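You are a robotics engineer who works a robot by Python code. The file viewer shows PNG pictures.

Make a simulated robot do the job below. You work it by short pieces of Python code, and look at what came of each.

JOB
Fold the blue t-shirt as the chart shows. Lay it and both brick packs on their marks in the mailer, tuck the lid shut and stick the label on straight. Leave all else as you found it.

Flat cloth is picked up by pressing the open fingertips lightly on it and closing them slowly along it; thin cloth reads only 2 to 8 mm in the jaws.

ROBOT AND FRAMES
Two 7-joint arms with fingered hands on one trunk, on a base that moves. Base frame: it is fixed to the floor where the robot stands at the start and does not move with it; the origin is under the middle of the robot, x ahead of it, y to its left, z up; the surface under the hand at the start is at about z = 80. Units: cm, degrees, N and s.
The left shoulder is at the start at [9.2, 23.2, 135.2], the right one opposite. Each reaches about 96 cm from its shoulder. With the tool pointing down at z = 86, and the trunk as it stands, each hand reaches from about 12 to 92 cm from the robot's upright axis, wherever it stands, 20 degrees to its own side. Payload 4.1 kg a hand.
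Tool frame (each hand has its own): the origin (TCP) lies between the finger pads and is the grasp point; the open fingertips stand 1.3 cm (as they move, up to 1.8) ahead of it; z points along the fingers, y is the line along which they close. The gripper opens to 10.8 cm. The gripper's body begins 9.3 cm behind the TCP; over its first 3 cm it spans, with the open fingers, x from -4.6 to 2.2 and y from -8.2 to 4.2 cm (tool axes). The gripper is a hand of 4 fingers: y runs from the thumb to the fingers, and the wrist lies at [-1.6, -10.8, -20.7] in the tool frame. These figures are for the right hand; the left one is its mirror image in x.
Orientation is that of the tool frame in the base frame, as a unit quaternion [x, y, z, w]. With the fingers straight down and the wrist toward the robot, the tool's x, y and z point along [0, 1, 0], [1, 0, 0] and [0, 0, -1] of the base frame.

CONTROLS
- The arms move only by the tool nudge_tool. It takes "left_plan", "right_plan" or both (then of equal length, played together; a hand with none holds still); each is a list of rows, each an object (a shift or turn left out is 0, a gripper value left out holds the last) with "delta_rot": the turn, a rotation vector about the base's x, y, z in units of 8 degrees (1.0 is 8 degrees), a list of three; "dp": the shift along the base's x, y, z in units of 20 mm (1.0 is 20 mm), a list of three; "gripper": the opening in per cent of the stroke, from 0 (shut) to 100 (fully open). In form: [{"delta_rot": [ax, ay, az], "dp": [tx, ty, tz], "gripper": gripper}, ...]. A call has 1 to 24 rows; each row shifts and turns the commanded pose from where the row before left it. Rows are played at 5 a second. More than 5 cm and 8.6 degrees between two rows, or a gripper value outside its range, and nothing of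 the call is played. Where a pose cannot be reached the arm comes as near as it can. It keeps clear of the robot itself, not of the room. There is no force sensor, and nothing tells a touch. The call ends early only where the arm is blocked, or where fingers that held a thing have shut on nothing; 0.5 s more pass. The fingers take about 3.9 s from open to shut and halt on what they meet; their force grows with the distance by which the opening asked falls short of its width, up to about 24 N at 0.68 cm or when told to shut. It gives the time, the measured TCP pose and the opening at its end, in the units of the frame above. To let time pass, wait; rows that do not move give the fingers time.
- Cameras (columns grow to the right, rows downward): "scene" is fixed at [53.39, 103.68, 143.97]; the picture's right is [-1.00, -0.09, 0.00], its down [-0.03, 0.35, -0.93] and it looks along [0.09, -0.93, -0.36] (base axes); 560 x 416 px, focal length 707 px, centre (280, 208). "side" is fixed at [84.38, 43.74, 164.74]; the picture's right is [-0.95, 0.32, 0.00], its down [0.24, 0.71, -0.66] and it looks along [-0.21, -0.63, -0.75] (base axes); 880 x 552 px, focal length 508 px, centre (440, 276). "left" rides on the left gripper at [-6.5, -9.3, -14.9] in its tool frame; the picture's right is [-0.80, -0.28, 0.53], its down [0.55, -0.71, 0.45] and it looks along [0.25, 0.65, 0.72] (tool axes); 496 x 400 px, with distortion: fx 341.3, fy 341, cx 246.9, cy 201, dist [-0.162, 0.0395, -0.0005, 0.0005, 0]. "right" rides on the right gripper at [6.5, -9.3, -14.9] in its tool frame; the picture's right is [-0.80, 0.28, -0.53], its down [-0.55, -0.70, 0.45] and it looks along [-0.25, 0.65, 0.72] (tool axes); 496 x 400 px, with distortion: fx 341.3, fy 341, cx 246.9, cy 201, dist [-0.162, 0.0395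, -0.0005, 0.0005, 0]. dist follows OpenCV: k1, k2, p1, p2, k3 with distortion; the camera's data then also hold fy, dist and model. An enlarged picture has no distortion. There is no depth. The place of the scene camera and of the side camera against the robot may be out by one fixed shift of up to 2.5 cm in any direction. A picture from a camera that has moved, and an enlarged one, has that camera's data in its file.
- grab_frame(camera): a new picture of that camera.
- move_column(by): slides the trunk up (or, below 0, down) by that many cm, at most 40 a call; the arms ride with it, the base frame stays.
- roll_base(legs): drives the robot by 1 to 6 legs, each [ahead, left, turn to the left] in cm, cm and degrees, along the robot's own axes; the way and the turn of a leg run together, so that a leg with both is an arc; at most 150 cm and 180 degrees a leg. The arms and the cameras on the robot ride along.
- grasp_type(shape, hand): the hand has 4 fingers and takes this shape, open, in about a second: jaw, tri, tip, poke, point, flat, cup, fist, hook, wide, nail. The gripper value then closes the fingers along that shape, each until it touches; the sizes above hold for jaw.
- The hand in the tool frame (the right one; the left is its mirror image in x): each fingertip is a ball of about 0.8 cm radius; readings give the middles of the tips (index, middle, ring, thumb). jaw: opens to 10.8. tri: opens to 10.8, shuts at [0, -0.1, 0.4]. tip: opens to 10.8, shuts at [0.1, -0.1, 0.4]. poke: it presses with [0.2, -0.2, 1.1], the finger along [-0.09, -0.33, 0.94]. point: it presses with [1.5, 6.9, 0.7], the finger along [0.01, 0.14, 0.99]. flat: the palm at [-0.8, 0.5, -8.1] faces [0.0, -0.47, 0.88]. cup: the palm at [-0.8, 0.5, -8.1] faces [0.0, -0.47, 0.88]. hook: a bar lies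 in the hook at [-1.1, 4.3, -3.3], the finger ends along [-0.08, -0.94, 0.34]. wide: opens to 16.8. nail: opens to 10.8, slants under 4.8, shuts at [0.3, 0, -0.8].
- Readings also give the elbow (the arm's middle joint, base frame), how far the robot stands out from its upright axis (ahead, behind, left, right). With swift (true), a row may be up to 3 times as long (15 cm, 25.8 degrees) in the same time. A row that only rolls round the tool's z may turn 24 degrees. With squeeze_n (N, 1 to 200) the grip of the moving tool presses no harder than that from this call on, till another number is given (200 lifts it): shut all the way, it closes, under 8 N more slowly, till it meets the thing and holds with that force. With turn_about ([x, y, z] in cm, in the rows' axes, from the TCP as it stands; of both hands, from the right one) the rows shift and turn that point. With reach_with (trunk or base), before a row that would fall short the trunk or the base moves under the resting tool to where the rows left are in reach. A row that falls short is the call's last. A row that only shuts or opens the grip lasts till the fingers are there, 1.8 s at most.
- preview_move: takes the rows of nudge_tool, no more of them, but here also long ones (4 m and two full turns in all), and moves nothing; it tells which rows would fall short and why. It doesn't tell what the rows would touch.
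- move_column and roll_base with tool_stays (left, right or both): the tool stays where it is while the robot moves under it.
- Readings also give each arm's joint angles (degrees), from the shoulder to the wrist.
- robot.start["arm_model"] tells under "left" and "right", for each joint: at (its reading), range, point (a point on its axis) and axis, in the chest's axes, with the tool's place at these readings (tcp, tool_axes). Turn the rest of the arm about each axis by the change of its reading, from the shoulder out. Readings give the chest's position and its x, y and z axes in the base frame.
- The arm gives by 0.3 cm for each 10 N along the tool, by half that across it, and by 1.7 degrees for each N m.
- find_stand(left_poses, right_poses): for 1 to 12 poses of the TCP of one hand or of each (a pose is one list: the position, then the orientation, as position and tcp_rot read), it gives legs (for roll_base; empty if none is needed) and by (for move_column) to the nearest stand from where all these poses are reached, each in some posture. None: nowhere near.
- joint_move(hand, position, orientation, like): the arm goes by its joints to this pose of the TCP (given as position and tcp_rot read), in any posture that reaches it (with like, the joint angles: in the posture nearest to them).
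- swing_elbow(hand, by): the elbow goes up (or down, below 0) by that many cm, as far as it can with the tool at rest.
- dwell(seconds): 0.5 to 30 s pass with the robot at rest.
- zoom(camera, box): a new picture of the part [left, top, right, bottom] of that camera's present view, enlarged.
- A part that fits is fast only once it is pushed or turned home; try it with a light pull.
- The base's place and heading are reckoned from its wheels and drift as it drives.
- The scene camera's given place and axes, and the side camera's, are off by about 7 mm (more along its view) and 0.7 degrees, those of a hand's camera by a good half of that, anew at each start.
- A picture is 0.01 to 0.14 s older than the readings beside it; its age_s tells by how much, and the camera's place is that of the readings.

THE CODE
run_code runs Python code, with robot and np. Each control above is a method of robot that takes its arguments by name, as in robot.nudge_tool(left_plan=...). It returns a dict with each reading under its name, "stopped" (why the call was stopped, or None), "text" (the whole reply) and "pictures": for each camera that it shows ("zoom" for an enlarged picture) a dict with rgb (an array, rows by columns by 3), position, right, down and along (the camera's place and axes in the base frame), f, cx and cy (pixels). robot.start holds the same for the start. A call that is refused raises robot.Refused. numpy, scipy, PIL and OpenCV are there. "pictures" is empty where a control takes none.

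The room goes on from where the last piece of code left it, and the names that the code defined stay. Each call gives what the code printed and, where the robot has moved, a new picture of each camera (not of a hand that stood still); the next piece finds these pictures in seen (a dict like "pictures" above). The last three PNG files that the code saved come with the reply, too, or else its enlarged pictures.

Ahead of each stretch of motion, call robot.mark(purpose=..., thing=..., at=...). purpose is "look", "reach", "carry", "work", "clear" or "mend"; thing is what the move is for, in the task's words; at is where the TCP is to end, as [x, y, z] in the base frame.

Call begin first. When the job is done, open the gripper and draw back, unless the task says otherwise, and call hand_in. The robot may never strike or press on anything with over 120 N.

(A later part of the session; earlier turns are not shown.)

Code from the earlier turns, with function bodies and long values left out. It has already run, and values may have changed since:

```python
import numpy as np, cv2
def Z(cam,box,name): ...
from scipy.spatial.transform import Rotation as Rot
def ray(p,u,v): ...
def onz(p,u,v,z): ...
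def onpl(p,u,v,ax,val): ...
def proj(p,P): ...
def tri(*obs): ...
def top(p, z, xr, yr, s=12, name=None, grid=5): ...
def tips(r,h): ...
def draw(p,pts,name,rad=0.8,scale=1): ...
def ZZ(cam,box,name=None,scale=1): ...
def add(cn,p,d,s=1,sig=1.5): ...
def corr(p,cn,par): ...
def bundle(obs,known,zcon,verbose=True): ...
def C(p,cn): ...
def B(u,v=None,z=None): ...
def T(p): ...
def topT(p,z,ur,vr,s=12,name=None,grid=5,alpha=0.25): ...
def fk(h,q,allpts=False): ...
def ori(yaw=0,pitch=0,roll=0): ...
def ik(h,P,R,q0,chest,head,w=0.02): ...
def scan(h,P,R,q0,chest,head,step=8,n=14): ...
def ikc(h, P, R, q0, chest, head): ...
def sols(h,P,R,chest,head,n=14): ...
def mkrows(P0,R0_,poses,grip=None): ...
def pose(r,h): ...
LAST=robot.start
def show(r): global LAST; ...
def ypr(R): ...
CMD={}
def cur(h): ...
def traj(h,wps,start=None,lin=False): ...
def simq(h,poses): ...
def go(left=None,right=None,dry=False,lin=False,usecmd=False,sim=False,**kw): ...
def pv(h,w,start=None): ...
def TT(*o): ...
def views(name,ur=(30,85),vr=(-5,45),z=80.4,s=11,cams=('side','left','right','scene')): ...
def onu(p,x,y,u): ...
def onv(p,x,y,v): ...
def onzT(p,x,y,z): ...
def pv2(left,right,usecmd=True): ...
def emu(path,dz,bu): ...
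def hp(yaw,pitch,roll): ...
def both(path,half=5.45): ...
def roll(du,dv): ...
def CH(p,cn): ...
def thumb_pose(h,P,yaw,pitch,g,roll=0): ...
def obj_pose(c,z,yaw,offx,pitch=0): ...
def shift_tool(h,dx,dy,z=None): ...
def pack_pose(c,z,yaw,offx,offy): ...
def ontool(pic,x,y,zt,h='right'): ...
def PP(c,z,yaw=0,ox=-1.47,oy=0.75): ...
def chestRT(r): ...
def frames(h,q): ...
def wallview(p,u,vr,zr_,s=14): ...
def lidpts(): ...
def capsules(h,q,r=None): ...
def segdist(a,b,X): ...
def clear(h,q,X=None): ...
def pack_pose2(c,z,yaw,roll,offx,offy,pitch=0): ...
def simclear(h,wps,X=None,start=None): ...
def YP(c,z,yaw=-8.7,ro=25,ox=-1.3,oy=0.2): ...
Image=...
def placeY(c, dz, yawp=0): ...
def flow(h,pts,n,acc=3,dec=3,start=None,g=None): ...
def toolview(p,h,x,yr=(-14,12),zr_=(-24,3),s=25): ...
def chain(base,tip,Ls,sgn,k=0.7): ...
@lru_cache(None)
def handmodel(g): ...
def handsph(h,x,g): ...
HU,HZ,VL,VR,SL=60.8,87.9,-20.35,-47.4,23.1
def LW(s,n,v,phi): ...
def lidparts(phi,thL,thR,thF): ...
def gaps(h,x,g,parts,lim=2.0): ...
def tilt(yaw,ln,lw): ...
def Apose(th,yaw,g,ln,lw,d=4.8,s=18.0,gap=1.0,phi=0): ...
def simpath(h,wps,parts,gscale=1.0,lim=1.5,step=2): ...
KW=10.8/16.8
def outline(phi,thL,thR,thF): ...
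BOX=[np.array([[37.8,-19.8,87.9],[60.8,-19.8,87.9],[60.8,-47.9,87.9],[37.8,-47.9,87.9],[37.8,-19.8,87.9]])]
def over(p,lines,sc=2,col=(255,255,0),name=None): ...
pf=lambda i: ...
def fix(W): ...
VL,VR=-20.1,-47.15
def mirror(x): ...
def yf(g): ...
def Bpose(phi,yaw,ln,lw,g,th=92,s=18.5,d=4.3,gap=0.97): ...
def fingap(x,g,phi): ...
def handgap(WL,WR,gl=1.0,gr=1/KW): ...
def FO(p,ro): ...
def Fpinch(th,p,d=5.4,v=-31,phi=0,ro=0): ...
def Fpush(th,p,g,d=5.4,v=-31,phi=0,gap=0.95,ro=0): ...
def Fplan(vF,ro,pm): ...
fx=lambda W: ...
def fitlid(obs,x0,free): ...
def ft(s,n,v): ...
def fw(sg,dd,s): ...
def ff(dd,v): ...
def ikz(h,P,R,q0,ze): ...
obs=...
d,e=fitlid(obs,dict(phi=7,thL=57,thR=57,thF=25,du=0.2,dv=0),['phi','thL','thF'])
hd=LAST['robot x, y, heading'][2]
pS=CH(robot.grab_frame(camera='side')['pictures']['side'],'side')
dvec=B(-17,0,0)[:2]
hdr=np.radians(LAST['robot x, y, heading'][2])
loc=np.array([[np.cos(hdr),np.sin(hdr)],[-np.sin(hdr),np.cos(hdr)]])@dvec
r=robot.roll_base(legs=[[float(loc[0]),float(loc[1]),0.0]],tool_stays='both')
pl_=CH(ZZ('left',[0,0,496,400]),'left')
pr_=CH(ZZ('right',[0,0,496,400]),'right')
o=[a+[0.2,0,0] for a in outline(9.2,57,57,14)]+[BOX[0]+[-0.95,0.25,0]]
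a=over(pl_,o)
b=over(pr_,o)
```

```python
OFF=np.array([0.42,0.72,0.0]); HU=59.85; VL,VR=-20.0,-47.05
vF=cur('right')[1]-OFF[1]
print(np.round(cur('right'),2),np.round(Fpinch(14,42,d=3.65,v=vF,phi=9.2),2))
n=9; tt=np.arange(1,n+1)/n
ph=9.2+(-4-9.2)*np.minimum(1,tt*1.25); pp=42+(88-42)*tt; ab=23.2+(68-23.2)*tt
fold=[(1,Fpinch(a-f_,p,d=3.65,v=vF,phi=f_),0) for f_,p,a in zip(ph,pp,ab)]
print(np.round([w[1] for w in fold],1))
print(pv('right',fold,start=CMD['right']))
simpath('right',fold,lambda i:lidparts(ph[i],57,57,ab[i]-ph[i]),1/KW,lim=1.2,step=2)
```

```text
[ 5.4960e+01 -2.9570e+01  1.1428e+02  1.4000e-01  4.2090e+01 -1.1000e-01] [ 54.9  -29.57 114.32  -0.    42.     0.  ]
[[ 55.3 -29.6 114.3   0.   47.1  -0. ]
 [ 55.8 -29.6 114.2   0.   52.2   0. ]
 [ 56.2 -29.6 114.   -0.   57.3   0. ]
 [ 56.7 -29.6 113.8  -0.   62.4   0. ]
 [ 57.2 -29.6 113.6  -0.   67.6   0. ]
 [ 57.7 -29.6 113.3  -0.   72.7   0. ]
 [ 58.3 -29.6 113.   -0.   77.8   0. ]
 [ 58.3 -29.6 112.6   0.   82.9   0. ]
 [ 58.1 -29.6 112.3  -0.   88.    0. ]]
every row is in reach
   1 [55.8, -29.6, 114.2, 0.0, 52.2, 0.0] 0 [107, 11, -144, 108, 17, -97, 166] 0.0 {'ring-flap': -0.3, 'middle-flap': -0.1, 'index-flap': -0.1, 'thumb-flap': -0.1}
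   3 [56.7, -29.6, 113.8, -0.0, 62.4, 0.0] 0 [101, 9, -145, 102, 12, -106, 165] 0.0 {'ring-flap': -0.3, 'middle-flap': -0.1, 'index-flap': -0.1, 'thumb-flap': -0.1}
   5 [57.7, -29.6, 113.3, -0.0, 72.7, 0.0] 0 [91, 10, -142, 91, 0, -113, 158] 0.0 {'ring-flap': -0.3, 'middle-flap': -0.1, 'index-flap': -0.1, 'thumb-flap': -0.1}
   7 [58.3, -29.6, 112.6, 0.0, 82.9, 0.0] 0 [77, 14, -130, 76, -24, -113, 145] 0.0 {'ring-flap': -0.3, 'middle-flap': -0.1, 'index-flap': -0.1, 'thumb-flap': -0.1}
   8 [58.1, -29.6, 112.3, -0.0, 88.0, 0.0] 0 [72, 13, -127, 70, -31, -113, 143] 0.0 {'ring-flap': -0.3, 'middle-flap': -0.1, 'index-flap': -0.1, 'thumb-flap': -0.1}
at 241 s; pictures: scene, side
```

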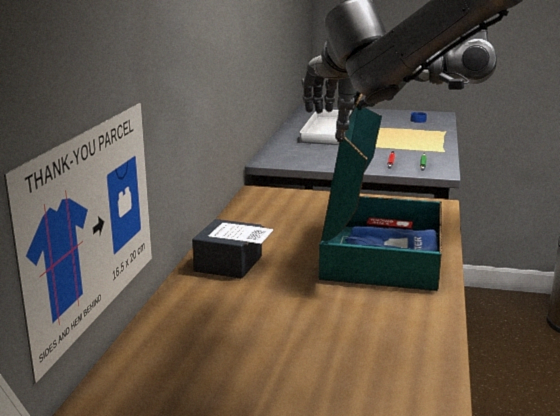

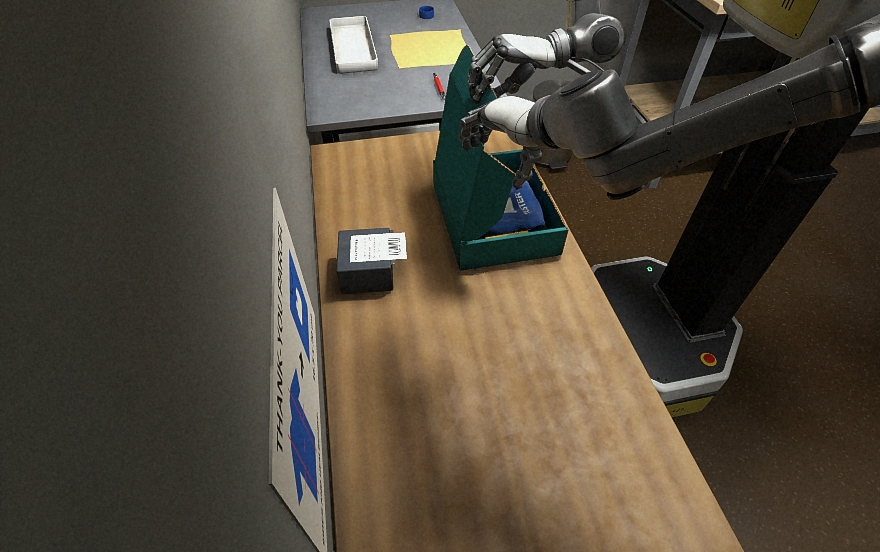

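```python
def swivel(h,P,R,q,steps,dq=4.0):
    """walk along the null space so that the elbow sinks"""
    chest=np.array(LAST['chest position']); head=LAST['robot x, y, heading'][2]; out=[]
    for i in range(steps):
        p0,r0,pts0=fk(h,q,True); J=[];Ez=[]
        for k in range(7):
            qq=q.copy(); qq[k]+=0.01; p,r_,pts=fk(h,qq,True); J.append(np.r_[p-p0,np.degrees(Rot.from_matrix(r_@r0.T).as_rotvec())]); Ez.append(pts[3][2]-pts0[3][2])
        nv=np.linalg.svd(np.array(J).T)[2][-1]; nv=nv*(-np.sign(nv@Ez))
        q,ep,er,pts=ik(h,P,R,q+nv*dq,chest,head); out.append((q.copy(),T(pts[3]),ep))
    return out
def rimpts():
    us=np.arange(HU-23.3,HU,0.7); vs=np.arange(VR-1.3,VL+1.3,0.7)
    return np.vstack([np.c_[np.full(len(vs),HU-23.3),vs,np.full(len(vs),HZ)],np.c_[us,np.full(len(us),VL+1),np.full(len(us),HZ)],np.c_[us,np.full(len(us),VR-1),np.full(len(us),HZ)]])
q=np.array(LAST['right_joint angles'],float); P,R=pose(LAST,'right')
sw=swivel('right',P,R,q,60)
for q_,el,ep in sw[::5]: print(q_.round(0),el.round(0),round(ep,2))
chs=np.array(LAST['chest position']); hd=LAST['robot x, y, heading'][2]
for k in(30,40,50):
    q=sw[k][0]; print('start elbow',sw[k][1].round(0))
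    for w in fold[2::3]:
        x=w[1]; q,ep,er,pts=ik('right',B(x[:3]),ori(*x[3:]),q,chs,hd); print('   ',q.round(0),round(ep,1),T(pts[3]).round(0),clear('right',q,rimpts()))
```

```text
[ 109.   17. -139.  112.   18.  -87.  160.] [ 34. -49. 151.] 0.0
[ 101.   23. -130.  111.   11.  -91.  149.] [ 35. -54. 147.] 0.0
[  91.   27. -120.  110.    5.  -94.  137.] [ 36. -59. 142.] 0.0
[  82.   30. -109.  109.   -2.  -94.  125.] [ 35. -62. 136.] 0.0
[ 72.  30. -98. 107.  -9. -93. 114.] [ 34. -64. 131.] 0.0
[ 62.  29. -87. 106. -16. -91. 103.] [ 31. -65. 125.] 0.0
[ 53.  25. -76. 104. -23. -88.  92.] [ 28. -64. 119.] 0.0
[ 44.  20. -65. 103. -30. -83.  81.] [ 25. -63. 114.] 0.0
[ 36.  13. -55. 101. -36. -77.  71.] [ 21. -59. 110.] 0.0
[ 29.   5. -46. 100. -41. -70.  60.] [ 16. -55. 107.] 0.0
[ 23.  -5. -37.  99. -46. -62.  50.] [ 12. -50. 105.] 0.0
[ 19. -11. -32.  98. -49. -57.  44.] [  9. -47. 105.] 0.0
start elbow [ 28. -64. 119.]
    [ 52.  25. -82.  95. -40. -86. 103.] 0.0 [ 28. -64. 119.] ('fore', 17.3)
    [ 53.  22. -88.  82. -55. -87. 116.] 0.0 [ 28. -63. 118.] ('fore', 10.9)
    [ 53.  17. -93.  65. -66. -94. 128.] 0.0 [ 28. -59. 117.] ('fore', 5.8)
start elbow [ 21. -59. 110.]
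    [ 36.  16. -61.  93. -54. -70.  88.] 0.0 [ 20. -61. 110.] ('fore', 17.1)
    [ 39.  18. -67.  80. -72. -71. 108.] 0.0 [ 22. -62. 111.] ('fore', 10.6)
    [ 42.  15. -72.  64. -86. -80. 125.] 0.0 [ 23. -60. 112.] ('fore', 5.7)
start elbow [ 12. -50. 105.]
    [ 22.   2. -41.  91. -67. -51.  75.] 0.0 [ 12. -54. 104.] ('fore', 17.3)
    [ 28.  10. -48.  79. -87. -56. 105.] 0.0 [ 16. -58. 106.] ('fore', 10.5)
    [  33.   11.  -55.   64. -102.  -69.  126.] 0.0 [ 19. -58. 108.] ('fore', 5.8)
at 241 s; pictures: none, as the robot has not moved
```

```python
r=robot.swing_elbow(hand='right',by=-37); show(r); print(r['text'][:160])
CMD['right']=np.array(cur('right'))
if LAST['right_elbow'][2]<130:
    r=go(right=fold,usecmd=True,lin=True,squeeze_n=18)
zc_=CH(ZZ('scene',[280,40,450,300],'zc',2),'scene')
pl_=CH(ZZ('left',[0,0,496,400]),'left'); pr_=CH(ZZ('right',[0,0,496,400]),'right')
def boxl(): return [np.array([[HU-23,VL+0.5,HZ],[HU,VL+0.5,HZ],[HU,VR-0.5,HZ],[HU-23,VR-0.5,HZ],[HU-23,VL+0.5,HZ]])]
o=outline(-4,57,57,72)+boxl()
a=over(pl_,o); b=over(pr_,o); Image.fromarray(np.hstack([a,b])).save('o.png')
```

```text
t=243.0 stopped=None
left: T[56.56, -9.16, 115.05] yaw -60.8 z[0.074, -0.273, -0.959] gap 8.13 q[86, 67, -114, 86, 4, 31, 83] elbow[22.0, 18.0, 146.0]
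      tips [[-0.97, 4.84, 0.39], [1.09, 4.89, 0.35], [2.82, 5.04, 0.01], [0.59, -4.9, 0.27]]
right: T[54.91, -29.55, 114.33] yaw 0.3 z[0.665, -0.002, -0.747] gap 0.03 q[46, 21, -68, 104, -28, -85, 83] elbow[26.0, -63.0, 115.0]
      tips [[0.91, 0.38, 0.46], [-0.98, 0.38, 0.42], [-2.79, 0.53, -0.02], [0.08, -1.2, 0.18]]
base [-16.81, -31.55, -5.9] chest [-15.85, -31.26, 139.11] out [76.0, 29.0, 59.0, 37.0]
clock: 243.0
left_position: [54.94, -16.27, 115.05]
left_tcp_rot: [0.973, 0.183, -0.007, 0.143]
left_finger_gap: 8.13
left_shape: jaw
left_fingertips: [[-0.97, 
t=245.3 stopped=None
left: T[56.58, -9.15, 115.04] yaw -60.8 z[0.074, -0.273, -0.959] gap 8.13 q[86, 67, -114, 86, 4, 31, 83] elbow[22.0, 18.0, 146.0]
      tips [[-0.97, 4.84, 0.39], [1.09, 4.89, 0.35], [2.82, 5.04, 0.01], [0.59, -4.9, 0.27]]
right: T[58.17, -29.67, 112.27] yaw 3.8 z[0.999, 0.005, -0.034] gap 0.0 q[47, 16, -81, 65, -78, -86, 126] elbow[25.0, -60.0, 114.0]
      tips [[1.02, 0.35, 0.52], [-0.98, 0.38, 0.42], [-2.7, 0.47, 0.1], [0.05, -1.01, 0.2]]
base [-16.81, -31.55, -5.9] chest [-15.83, -31.28, 139.02] out [76.0, 29.0, 59.0, 35.0]
at 245 s; pictures: scene, right, side, zc.png, o.png
```

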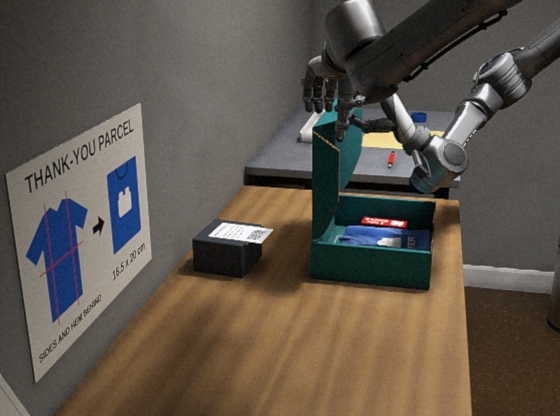

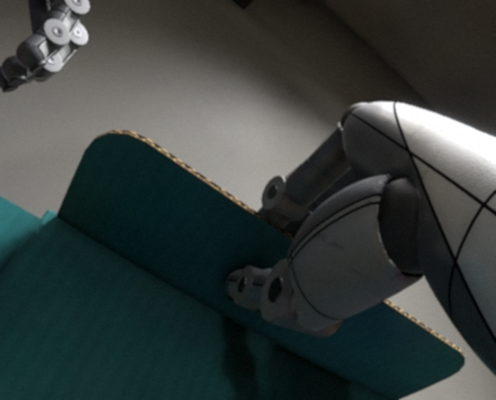

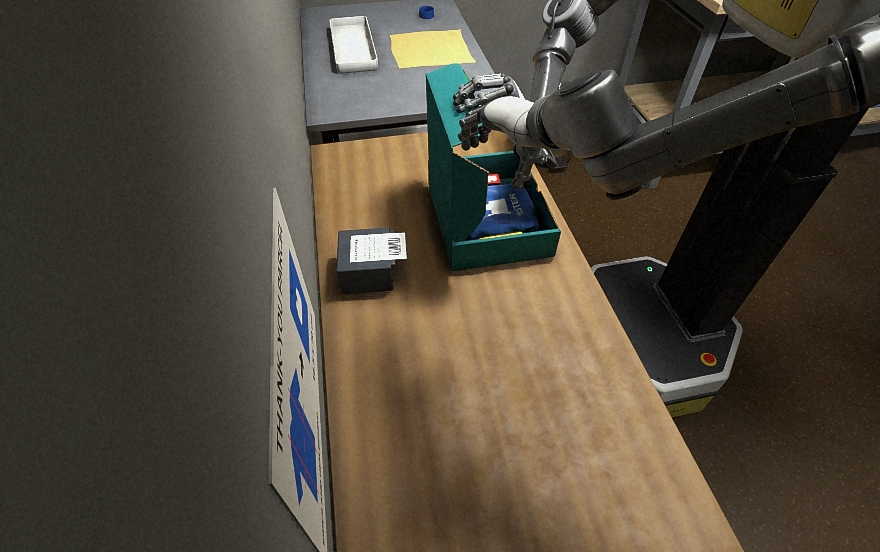

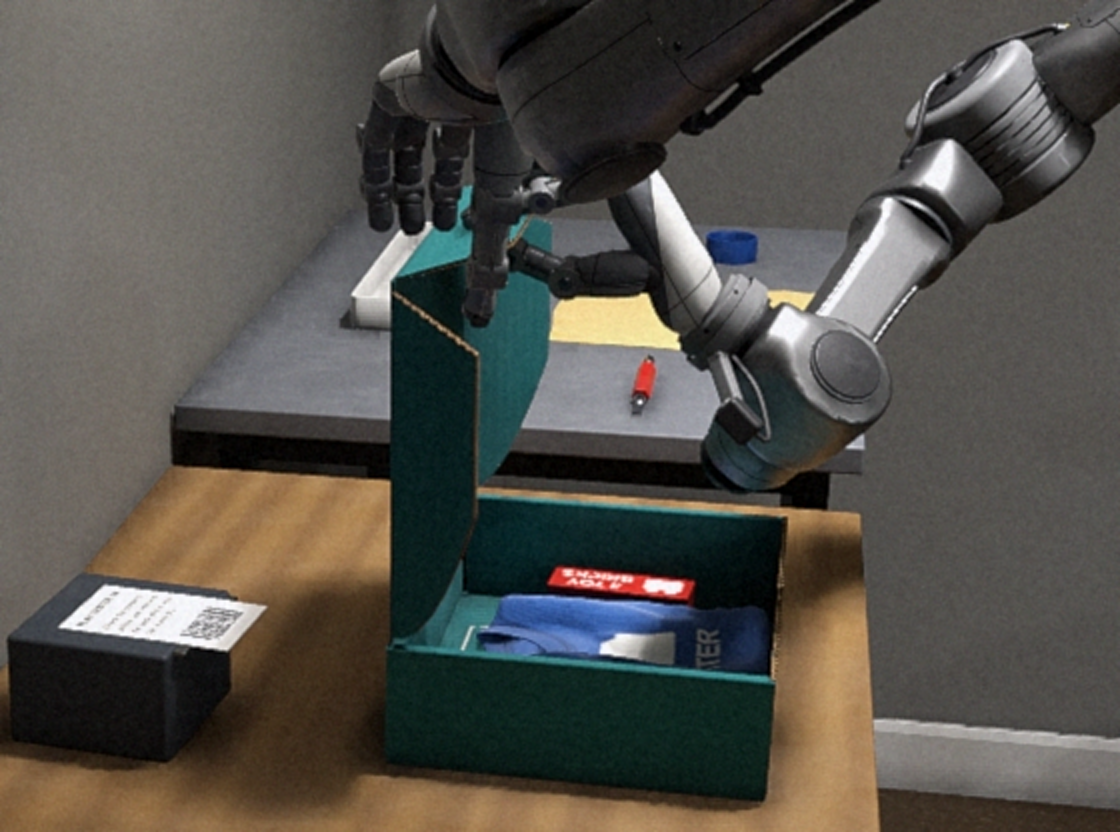

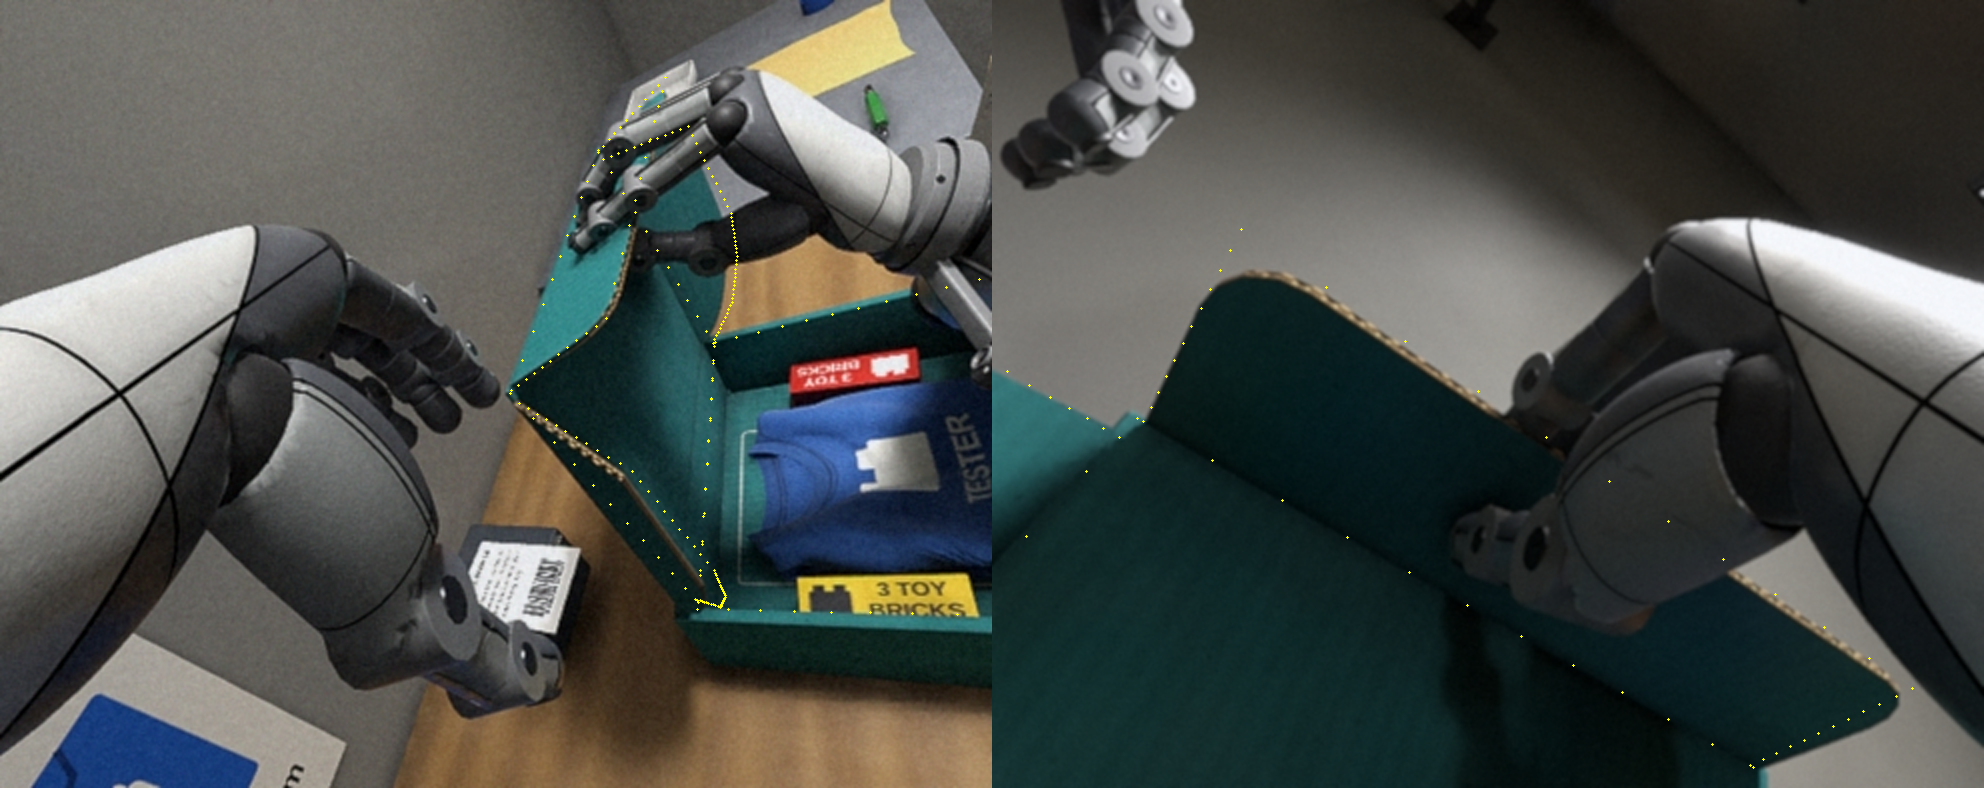

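```python
zs_=CH(ZZ('side',[410,135,590,290],'zs',2),'side')
zc_=CH(ZZ('scene',[300,185,450,300],'zc',2),'scene')
print([(T(t)-OFF).round(2).tolist() for t in tips(LAST,'right')])
z0=CH(ZZ('side',[430,150,580,290]),'side')
ref=[onzT(z0,x/1.5,y/1.5,z) for x,y,z in[(365,563,87.9),(360,711,79.86),(1003,473,87.9),(962,621,79.86)]]; print(np.round(ref,2))
```

```text
[[58.28, -29.37, 112.6], [58.19, -31.37, 112.64], [57.88, -33.09, 112.74], [57.92, -30.34, 111.25]]
[[ 61.04 -19.1   87.9 ]
 [ 61.01 -19.3   79.86]
 [ 37.38 -18.87  87.9 ]
 [ 37.41 -19.13  79.86]]
at 245 s; pictures: zs.png, zc.png
```

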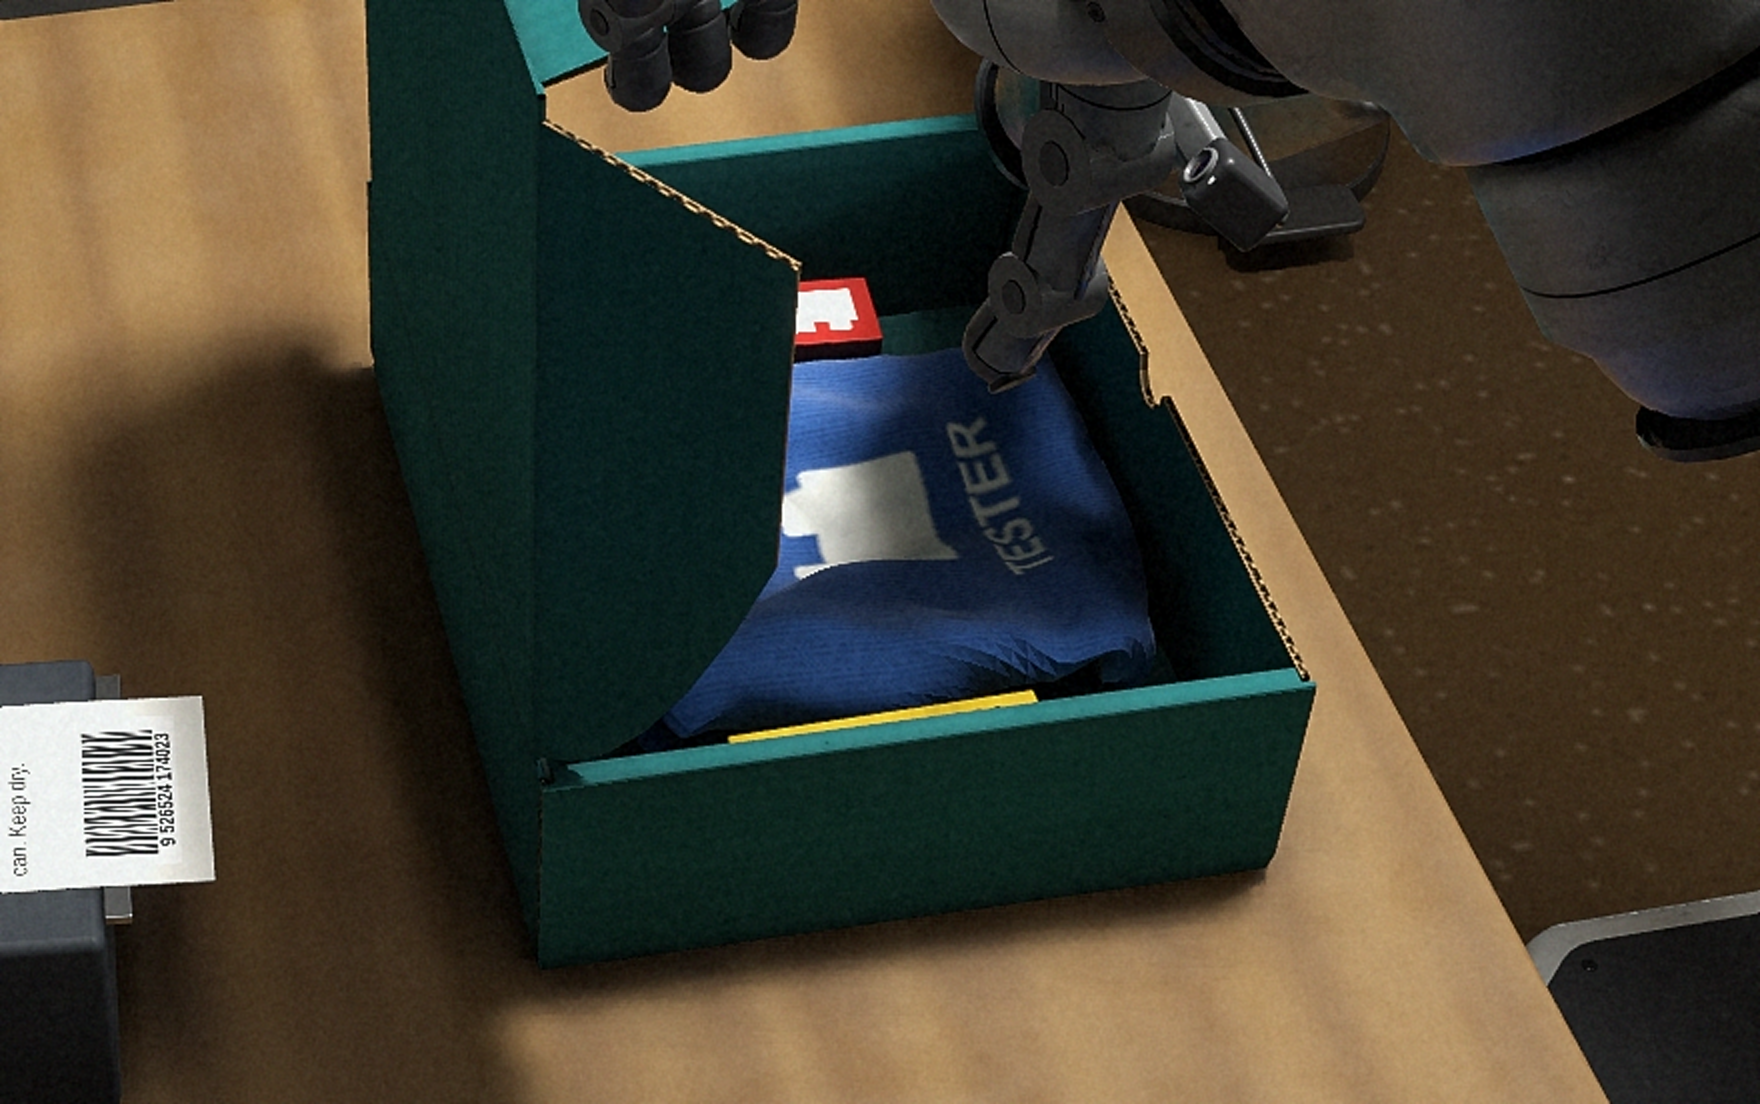

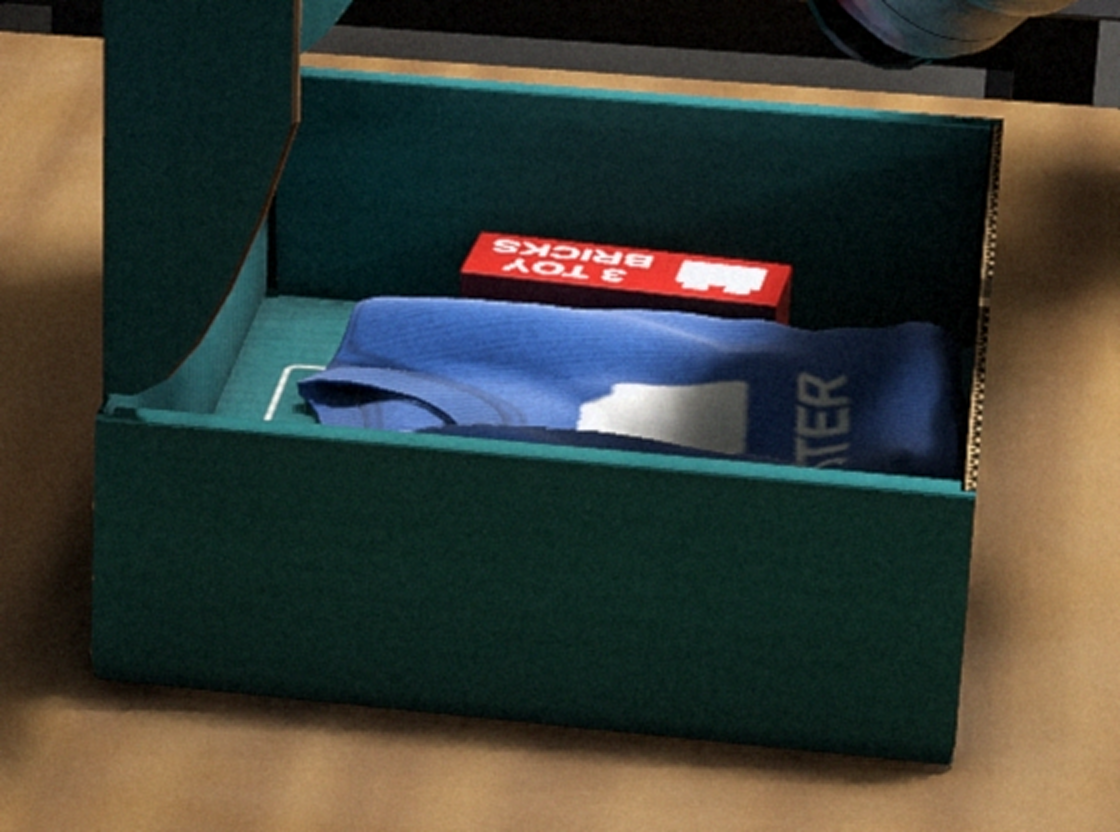

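```python
print(np.round([onzT(zs_,x/2,y/2,z) for x,y,z in[(543,788,87.9),(538,967,79.86),(1316,683,87.9),(1267,866,79.86),(367,183,87.9)]],2))
print(np.round([onzT(zc_,x/2,y/2,z) for x,y,z in[(97,418,87.9),(93,678,79.86),(975,497,87.9),(951,765,79.86),(1001,119,87.9)]],2))
for a,b in (((543,788),(97,418)),((538,967),(93,678)),((1316,683),(975,497)),((1267,866),(951,765))): print(TT((zs_,a[0]/2,a[1]/2),(zc_,b[0]/2,b[1]/2)))
print('crease corner',onv(zs_,543/2,90/2,-19.7) if True else '')
```

```text
[[ 61.56 -19.08  87.9 ]
 [ 61.54 -19.24  79.86]
 [ 37.86 -18.67  87.9 ]
 [ 37.96 -18.73  79.86]
 [ 61.11 -48.94  87.9 ]]
[[ 61.59 -19.02  87.9 ]
 [ 61.63 -19.24  79.86]
 [ 37.93 -18.66  87.9 ]
 [ 37.99 -18.86  79.86]
 [ 37.55 -48.6   87.9 ]]
(array([ 61.57, -19.07,  87.89]), [0.02, 0.02])
(array([ 61.58, -19.15,  79.93]), [0.04, 0.04])
(array([ 37.91, -18.6 ,  87.94]), [0.03, 0.03])
(array([ 38.  , -18.66,  79.95]), [0.01, 0.01])
crease corner [ 61.85165326 -19.7        111.57860466]
at 245 s; pictures: none, as the robot has not moved
```

```python
HU=61.2; VL,VR=-20.45,-47.55; HZ=87.9; SL=22.95; PSI=-0.95
vF=cur('right')[1]-OFF[1]
n=11; tt=np.arange(1,n+1)/n
th=71+(140-71)*np.interp(tt,[0,0.2,1],[0,0.12,1]); pp=88+(76-88)*tt; gg=50*tt
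dd=3.6-0.8*np.radians((th-71)+(88-pp))*0.8
push=[(1,Fpush(a,p,g,d=d_,v=vF,phi=0.4,gap=0.8),g*KW) for a,p,g,d_ in zip(th,pp,gg,dd)]
print(np.round(cur('right'),2),np.round(Fpush(71,88,-6,d=3.6,v=vF,phi=-0.3,gap=0.66),2))
simpath('right',push,lambda i:lidparts(0.4,57,57,th[i]),1/KW,lim=1.5,step=1)
q=np.array(LAST['right_joint angles'],float)
for w in push[::2]:
    x=w[1]; q,ep,er,pts=ik('right',B(x[:3]),ori(*x[3:]),q,chs,hd); print(clear('right',q,rimpts()),end=' ')
print(pv('right',push,start=CMD['right']))
```

```text
[ 58.17 -29.67 112.27   0.31  88.06  -0.12] [ 58.12 -29.67 112.16  -0.    88.     0.  ]
   0 [57.8, -29.7, 111.5, -0.0, 86.9, 0.0] 3 [46, 17, -81, 65, -77, -86, 126] 0.0 {'ring-flap': -0.2, 'middle-flap': -0.1, 'index-flap': -0.1, 'thumb-flap': 0.4}
   1 [57.7, -29.7, 111.0, -0.0, 85.8, 0.0] 6 [45, 17, -81, 65, -77, -86, 125] 0.0 {'ring-flap': -0.2, 'middle-flap': -0.1, 'index-flap': -0.1, 'thumb-flap': 0.8}
   2 [57.6, -29.7, 110.4, -0.0, 84.7, 0.0] 9 [45, 17, -81, 65, -76, -85, 125] 0.0 {'middle-flap': -0.1, 'index-flap': -0.1, 'ring-flap': -0.1, 'thumb-flap': 1.3}
   3 [57.5, -29.7, 109.8, -0.0, 83.6, 0.0] 12 [45, 16, -81, 66, -76, -85, 125] 0.0 {'middle-flap': -0.2, 'index-flap': -0.1, 'ring-flap': -0.1}
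   4 [57.5, -29.7, 109.2, 0.0, 82.5, -0.0] 15 [44, 16, -81, 66, -75, -84, 125] 0.0 {'middle-flap': -0.1, 'index-flap': -0.1, 'ring-flap': -0.0}
   5 [57.5, -29.7, 108.6, 0.0, 81.5, -0.0] 18 [44, 16, -81, 65, -74, -84, 125] 0.0 {'middle-flap': -0.1, 'index-flap': -0.1, 'ring-flap': 0.0}
   6 [57.5, -29.7, 108.0, -0.0, 80.4, 0.0] 20 [44, 16, -81, 65, -74, -83, 125] 0.0 {'middle-flap': -0.1, 'index-flap': -0.1, 'ring-flap': 0.1}
   7 [57.6, -29.7, 107.5, -0.0, 79.3, 0.0] 23 [43, 16, -81, 65, -73, -83, 125] 0.0 {'middle-flap': -0.2, 'index-flap': -0.1, 'ring-flap': 0.1}
   8 [57.7, -29.7, 106.9, -0.0, 78.2, 0.0] 26 [43, 16, -81, 65, -73, -82, 125] 0.0 {'middle-flap': -0.1, 'index-flap': -0.1, 'ring-flap': 0.2}
   9 [57.8, -29.7, 106.5, 0.0, 77.1, 0.0] 29 [43, 16, -81, 65, -72, -81, 124] 0.0 {'middle-flap': -0.2, 'index-flap': -0.1, 'ring-flap': 0.2}
   10 [57.9, -29.7, 106.0, -0.0, 76.0, 0.0] 32 [43, 16, -80, 65, -71, -81, 124] 0.0 {'middle-flap': -0.2, 'index-flap': -0.1, 'ring-flap': 0.2, 'middle-panel': 1.4, 'index-panel': 1.4}
('fore', 4.8) ('fore', 4.3) ('fore', 3.8) ('fore', 3.4) ('fore', 3.1) ('fore', 2.9) every row is in reach
at 245 s; pictures: scene, side
```

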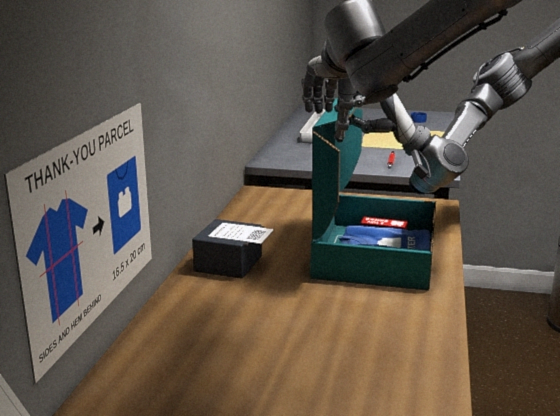

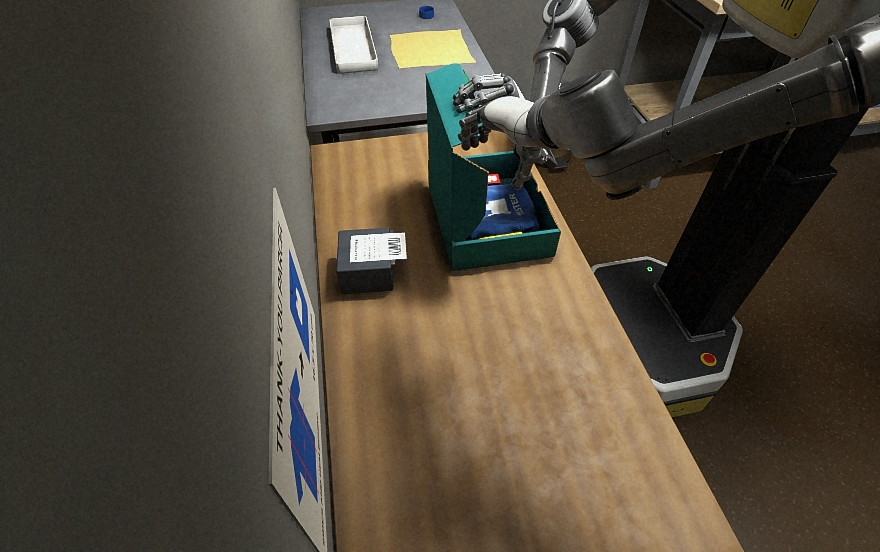

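```python
pp=88+(71-88)*tt
dd=3.6-0.8*np.radians((th-71)+(88-pp))*0.75
push=[(1,Fpush(a,p,g,d=d_,v=vF,phi=0.4,gap=0.8),g*KW) for a,p,g,d_ in zip(th,pp,gg,dd)]
r=go(right=push+[(1,push[-1][1],push[-1][2])],usecmd=True,lin=True)
zc_=CH(ZZ('scene',[280,40,450,300],'zc',2),'scene')
pl_=CH(ZZ('left',[0,0,496,400]),'left'); pr_=CH(ZZ('right',[0,0,496,400]),'right')
def bxp(P):
    P=np.array(P,float); c=np.array([HU,(VL+VR)/2,0]); return (P-c)@Rot.from_euler('z',PSI,degrees=True).as_matrix().T+c
def ovl(phi,thL,thR,thF,ps=None):
    o=[bxp(a) for a in outline(phi,thL,thR,thF)+boxl()]
    Image.fromarray(np.hstack([over(p,o) for p in (ps or (pl_,pr_))])).save('o.png')
ovl(0.4,57,57,140)
```

```text
t=248.3 stopped=None
left: T[56.53, -9.14, 115.07] yaw -60.8 z[0.074, -0.273, -0.959] gap 8.13 q[86, 67, -114, 86, 4, 31, 83] elbow[22.0, 18.0, 146.0]
      tips [[-0.97, 4.84, 0.39], [1.09, 4.89, 0.35], [2.82, 5.04, 0.01], [0.59, -4.9, 0.27]]
right: T[57.66, -29.74, 106.36] yaw -0.4 z[0.952, 0.002, -0.307] gap 5.86 q[43, 17, -80, 70, -68, -80, 120] elbow[23.0, -61.0, 112.0]
      tips [[0.9, 3.64, 0.37], [-0.91, 3.93, 0.51], [-2.86, 3.52, -0.02], [-0.28, -3.45, 0.31]]
base [-16.81, -31.54, -5.9] chest [-15.94, -31.25, 139.0] out [76.0, 29.0, 59.0, 36.0]
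at 249 s; pictures: scene, right, side, zc.png, o.png
```

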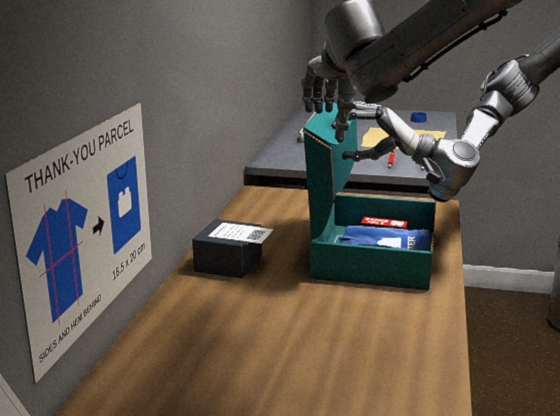

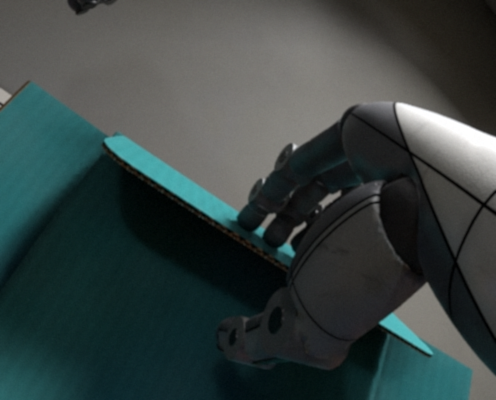

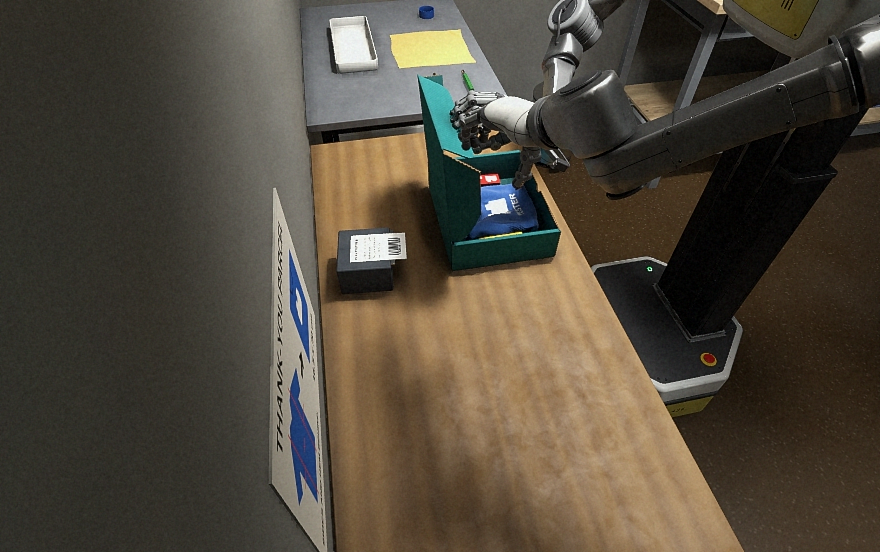

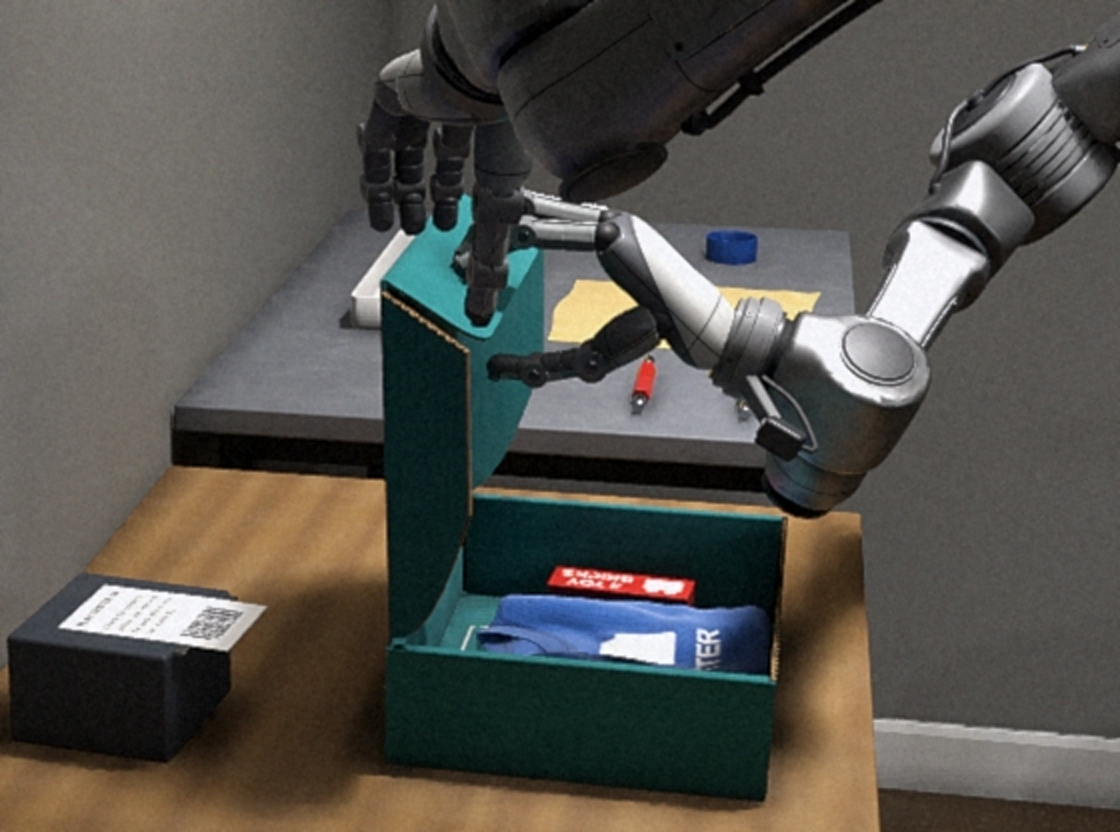

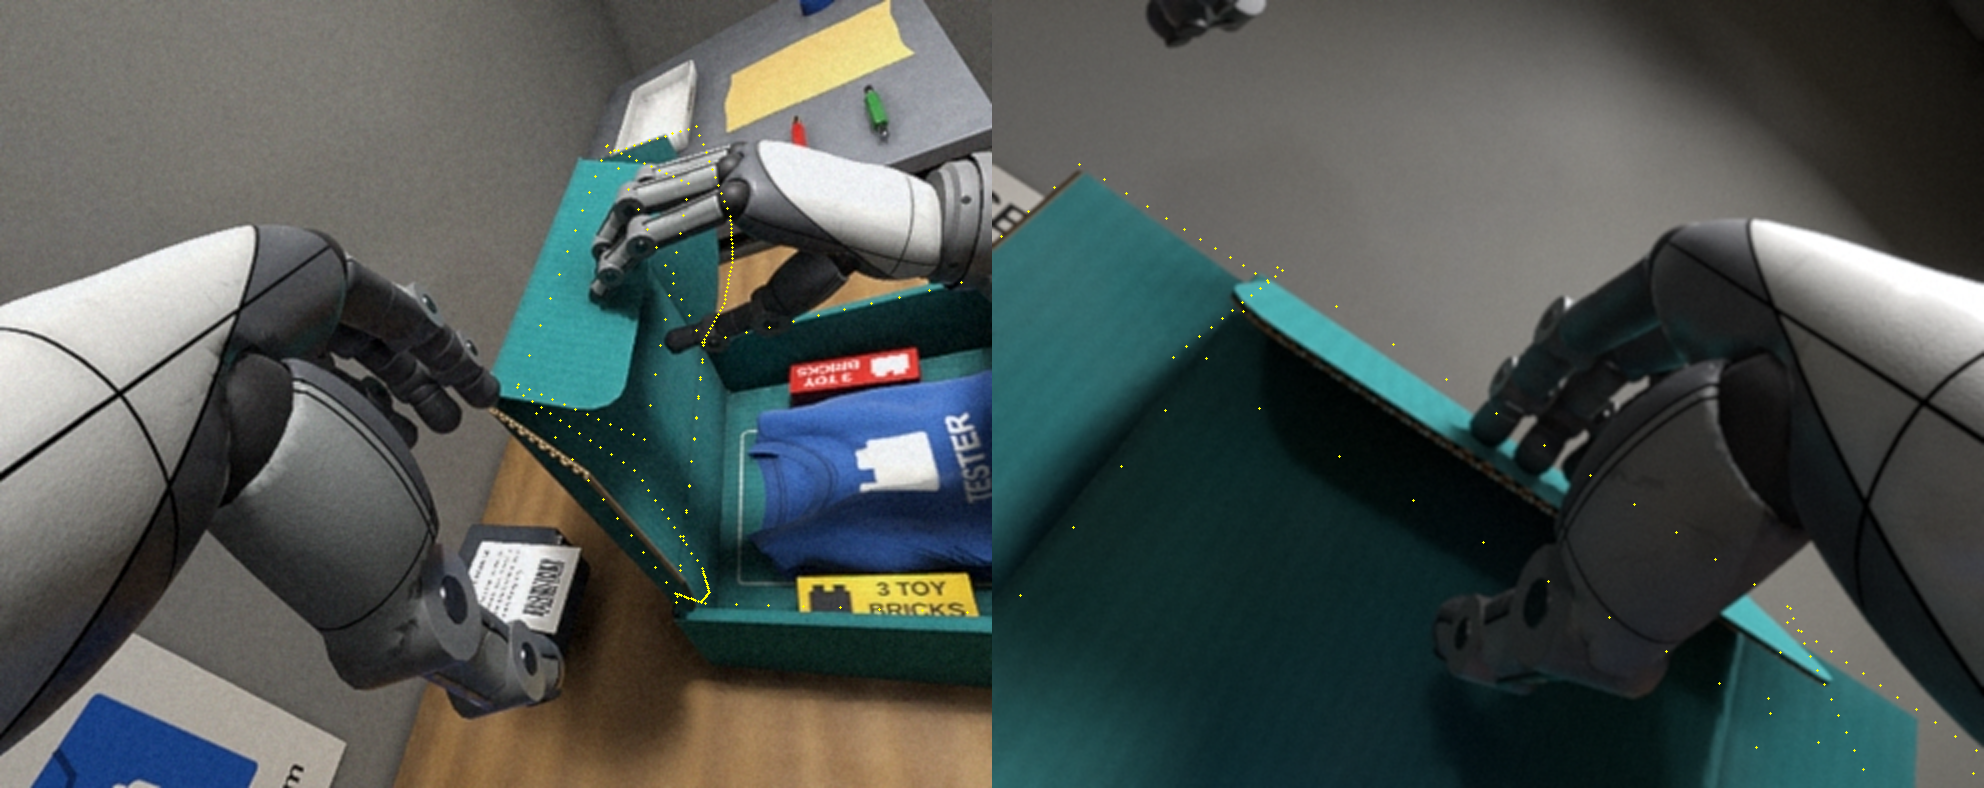

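```python
def bf(fn): return lambda d:bxp(fn(d))
obs=[(pl_,580/2,158/2,bf(ft(SL,0,VR))),(zc_,385/2,281/2,bf(ft(SL,0,VL))),(zc_,468/2,350/2,bf(fw(1,7,19.9))),(pr_,(1234-992)/2,293/2,bf(ff(7.0,VL-0.8))),(pr_,(1829-992)/2,680/2,bf(ff(7.0,VR+0.8))),(pl_,615/2,402/2,bf(ff(6.85,VL-0.65))),(zc_,494/2,335/2,bf(ff(6.85,VL-0.65)))]
d,e=fitlid(obs,dict(phi=-3,thL=57,thR=57,thF=120,du=0,dv=0),['phi','thL','thF']); print(d,e)
tp_=np.array([T(t)-OFF for t in tips(LAST,'right')]); print(tp_.round(2))
cr=bxp(LW(SL,0,-31,d['phi'])); a=np.radians(d['phi']+d['thF']); rel=tp_[:3]-cr
print('d',(-rel[:,0]*np.sin(a)+rel[:,2]*np.cos(a)).round(2),'gap',(rel[:,0]*np.cos(a)+rel[:,2]*np.sin(a)).round(2))
```

```text
{'phi': -4.45, 'thL': 61.59, 'thR': 57.0, 'thF': 120.51, 'du': 0.0, 'dv': 0.0} [0.5  0.23 0.91 0.1  0.1  0.24 0.51 0.25 1.32 0.47 0.1  0.01 1.26 0.01]
[[ 58.7  -29.56 109.71]
 [ 58.93 -31.37 109.94]
 [ 58.3  -33.32 109.71]
 [ 56.47 -30.73 102.98]]
d [4.36 4.05 4.72] gap [0.94 1.05 1.11]
at 249 s; pictures: none, as the robot has not moved
```

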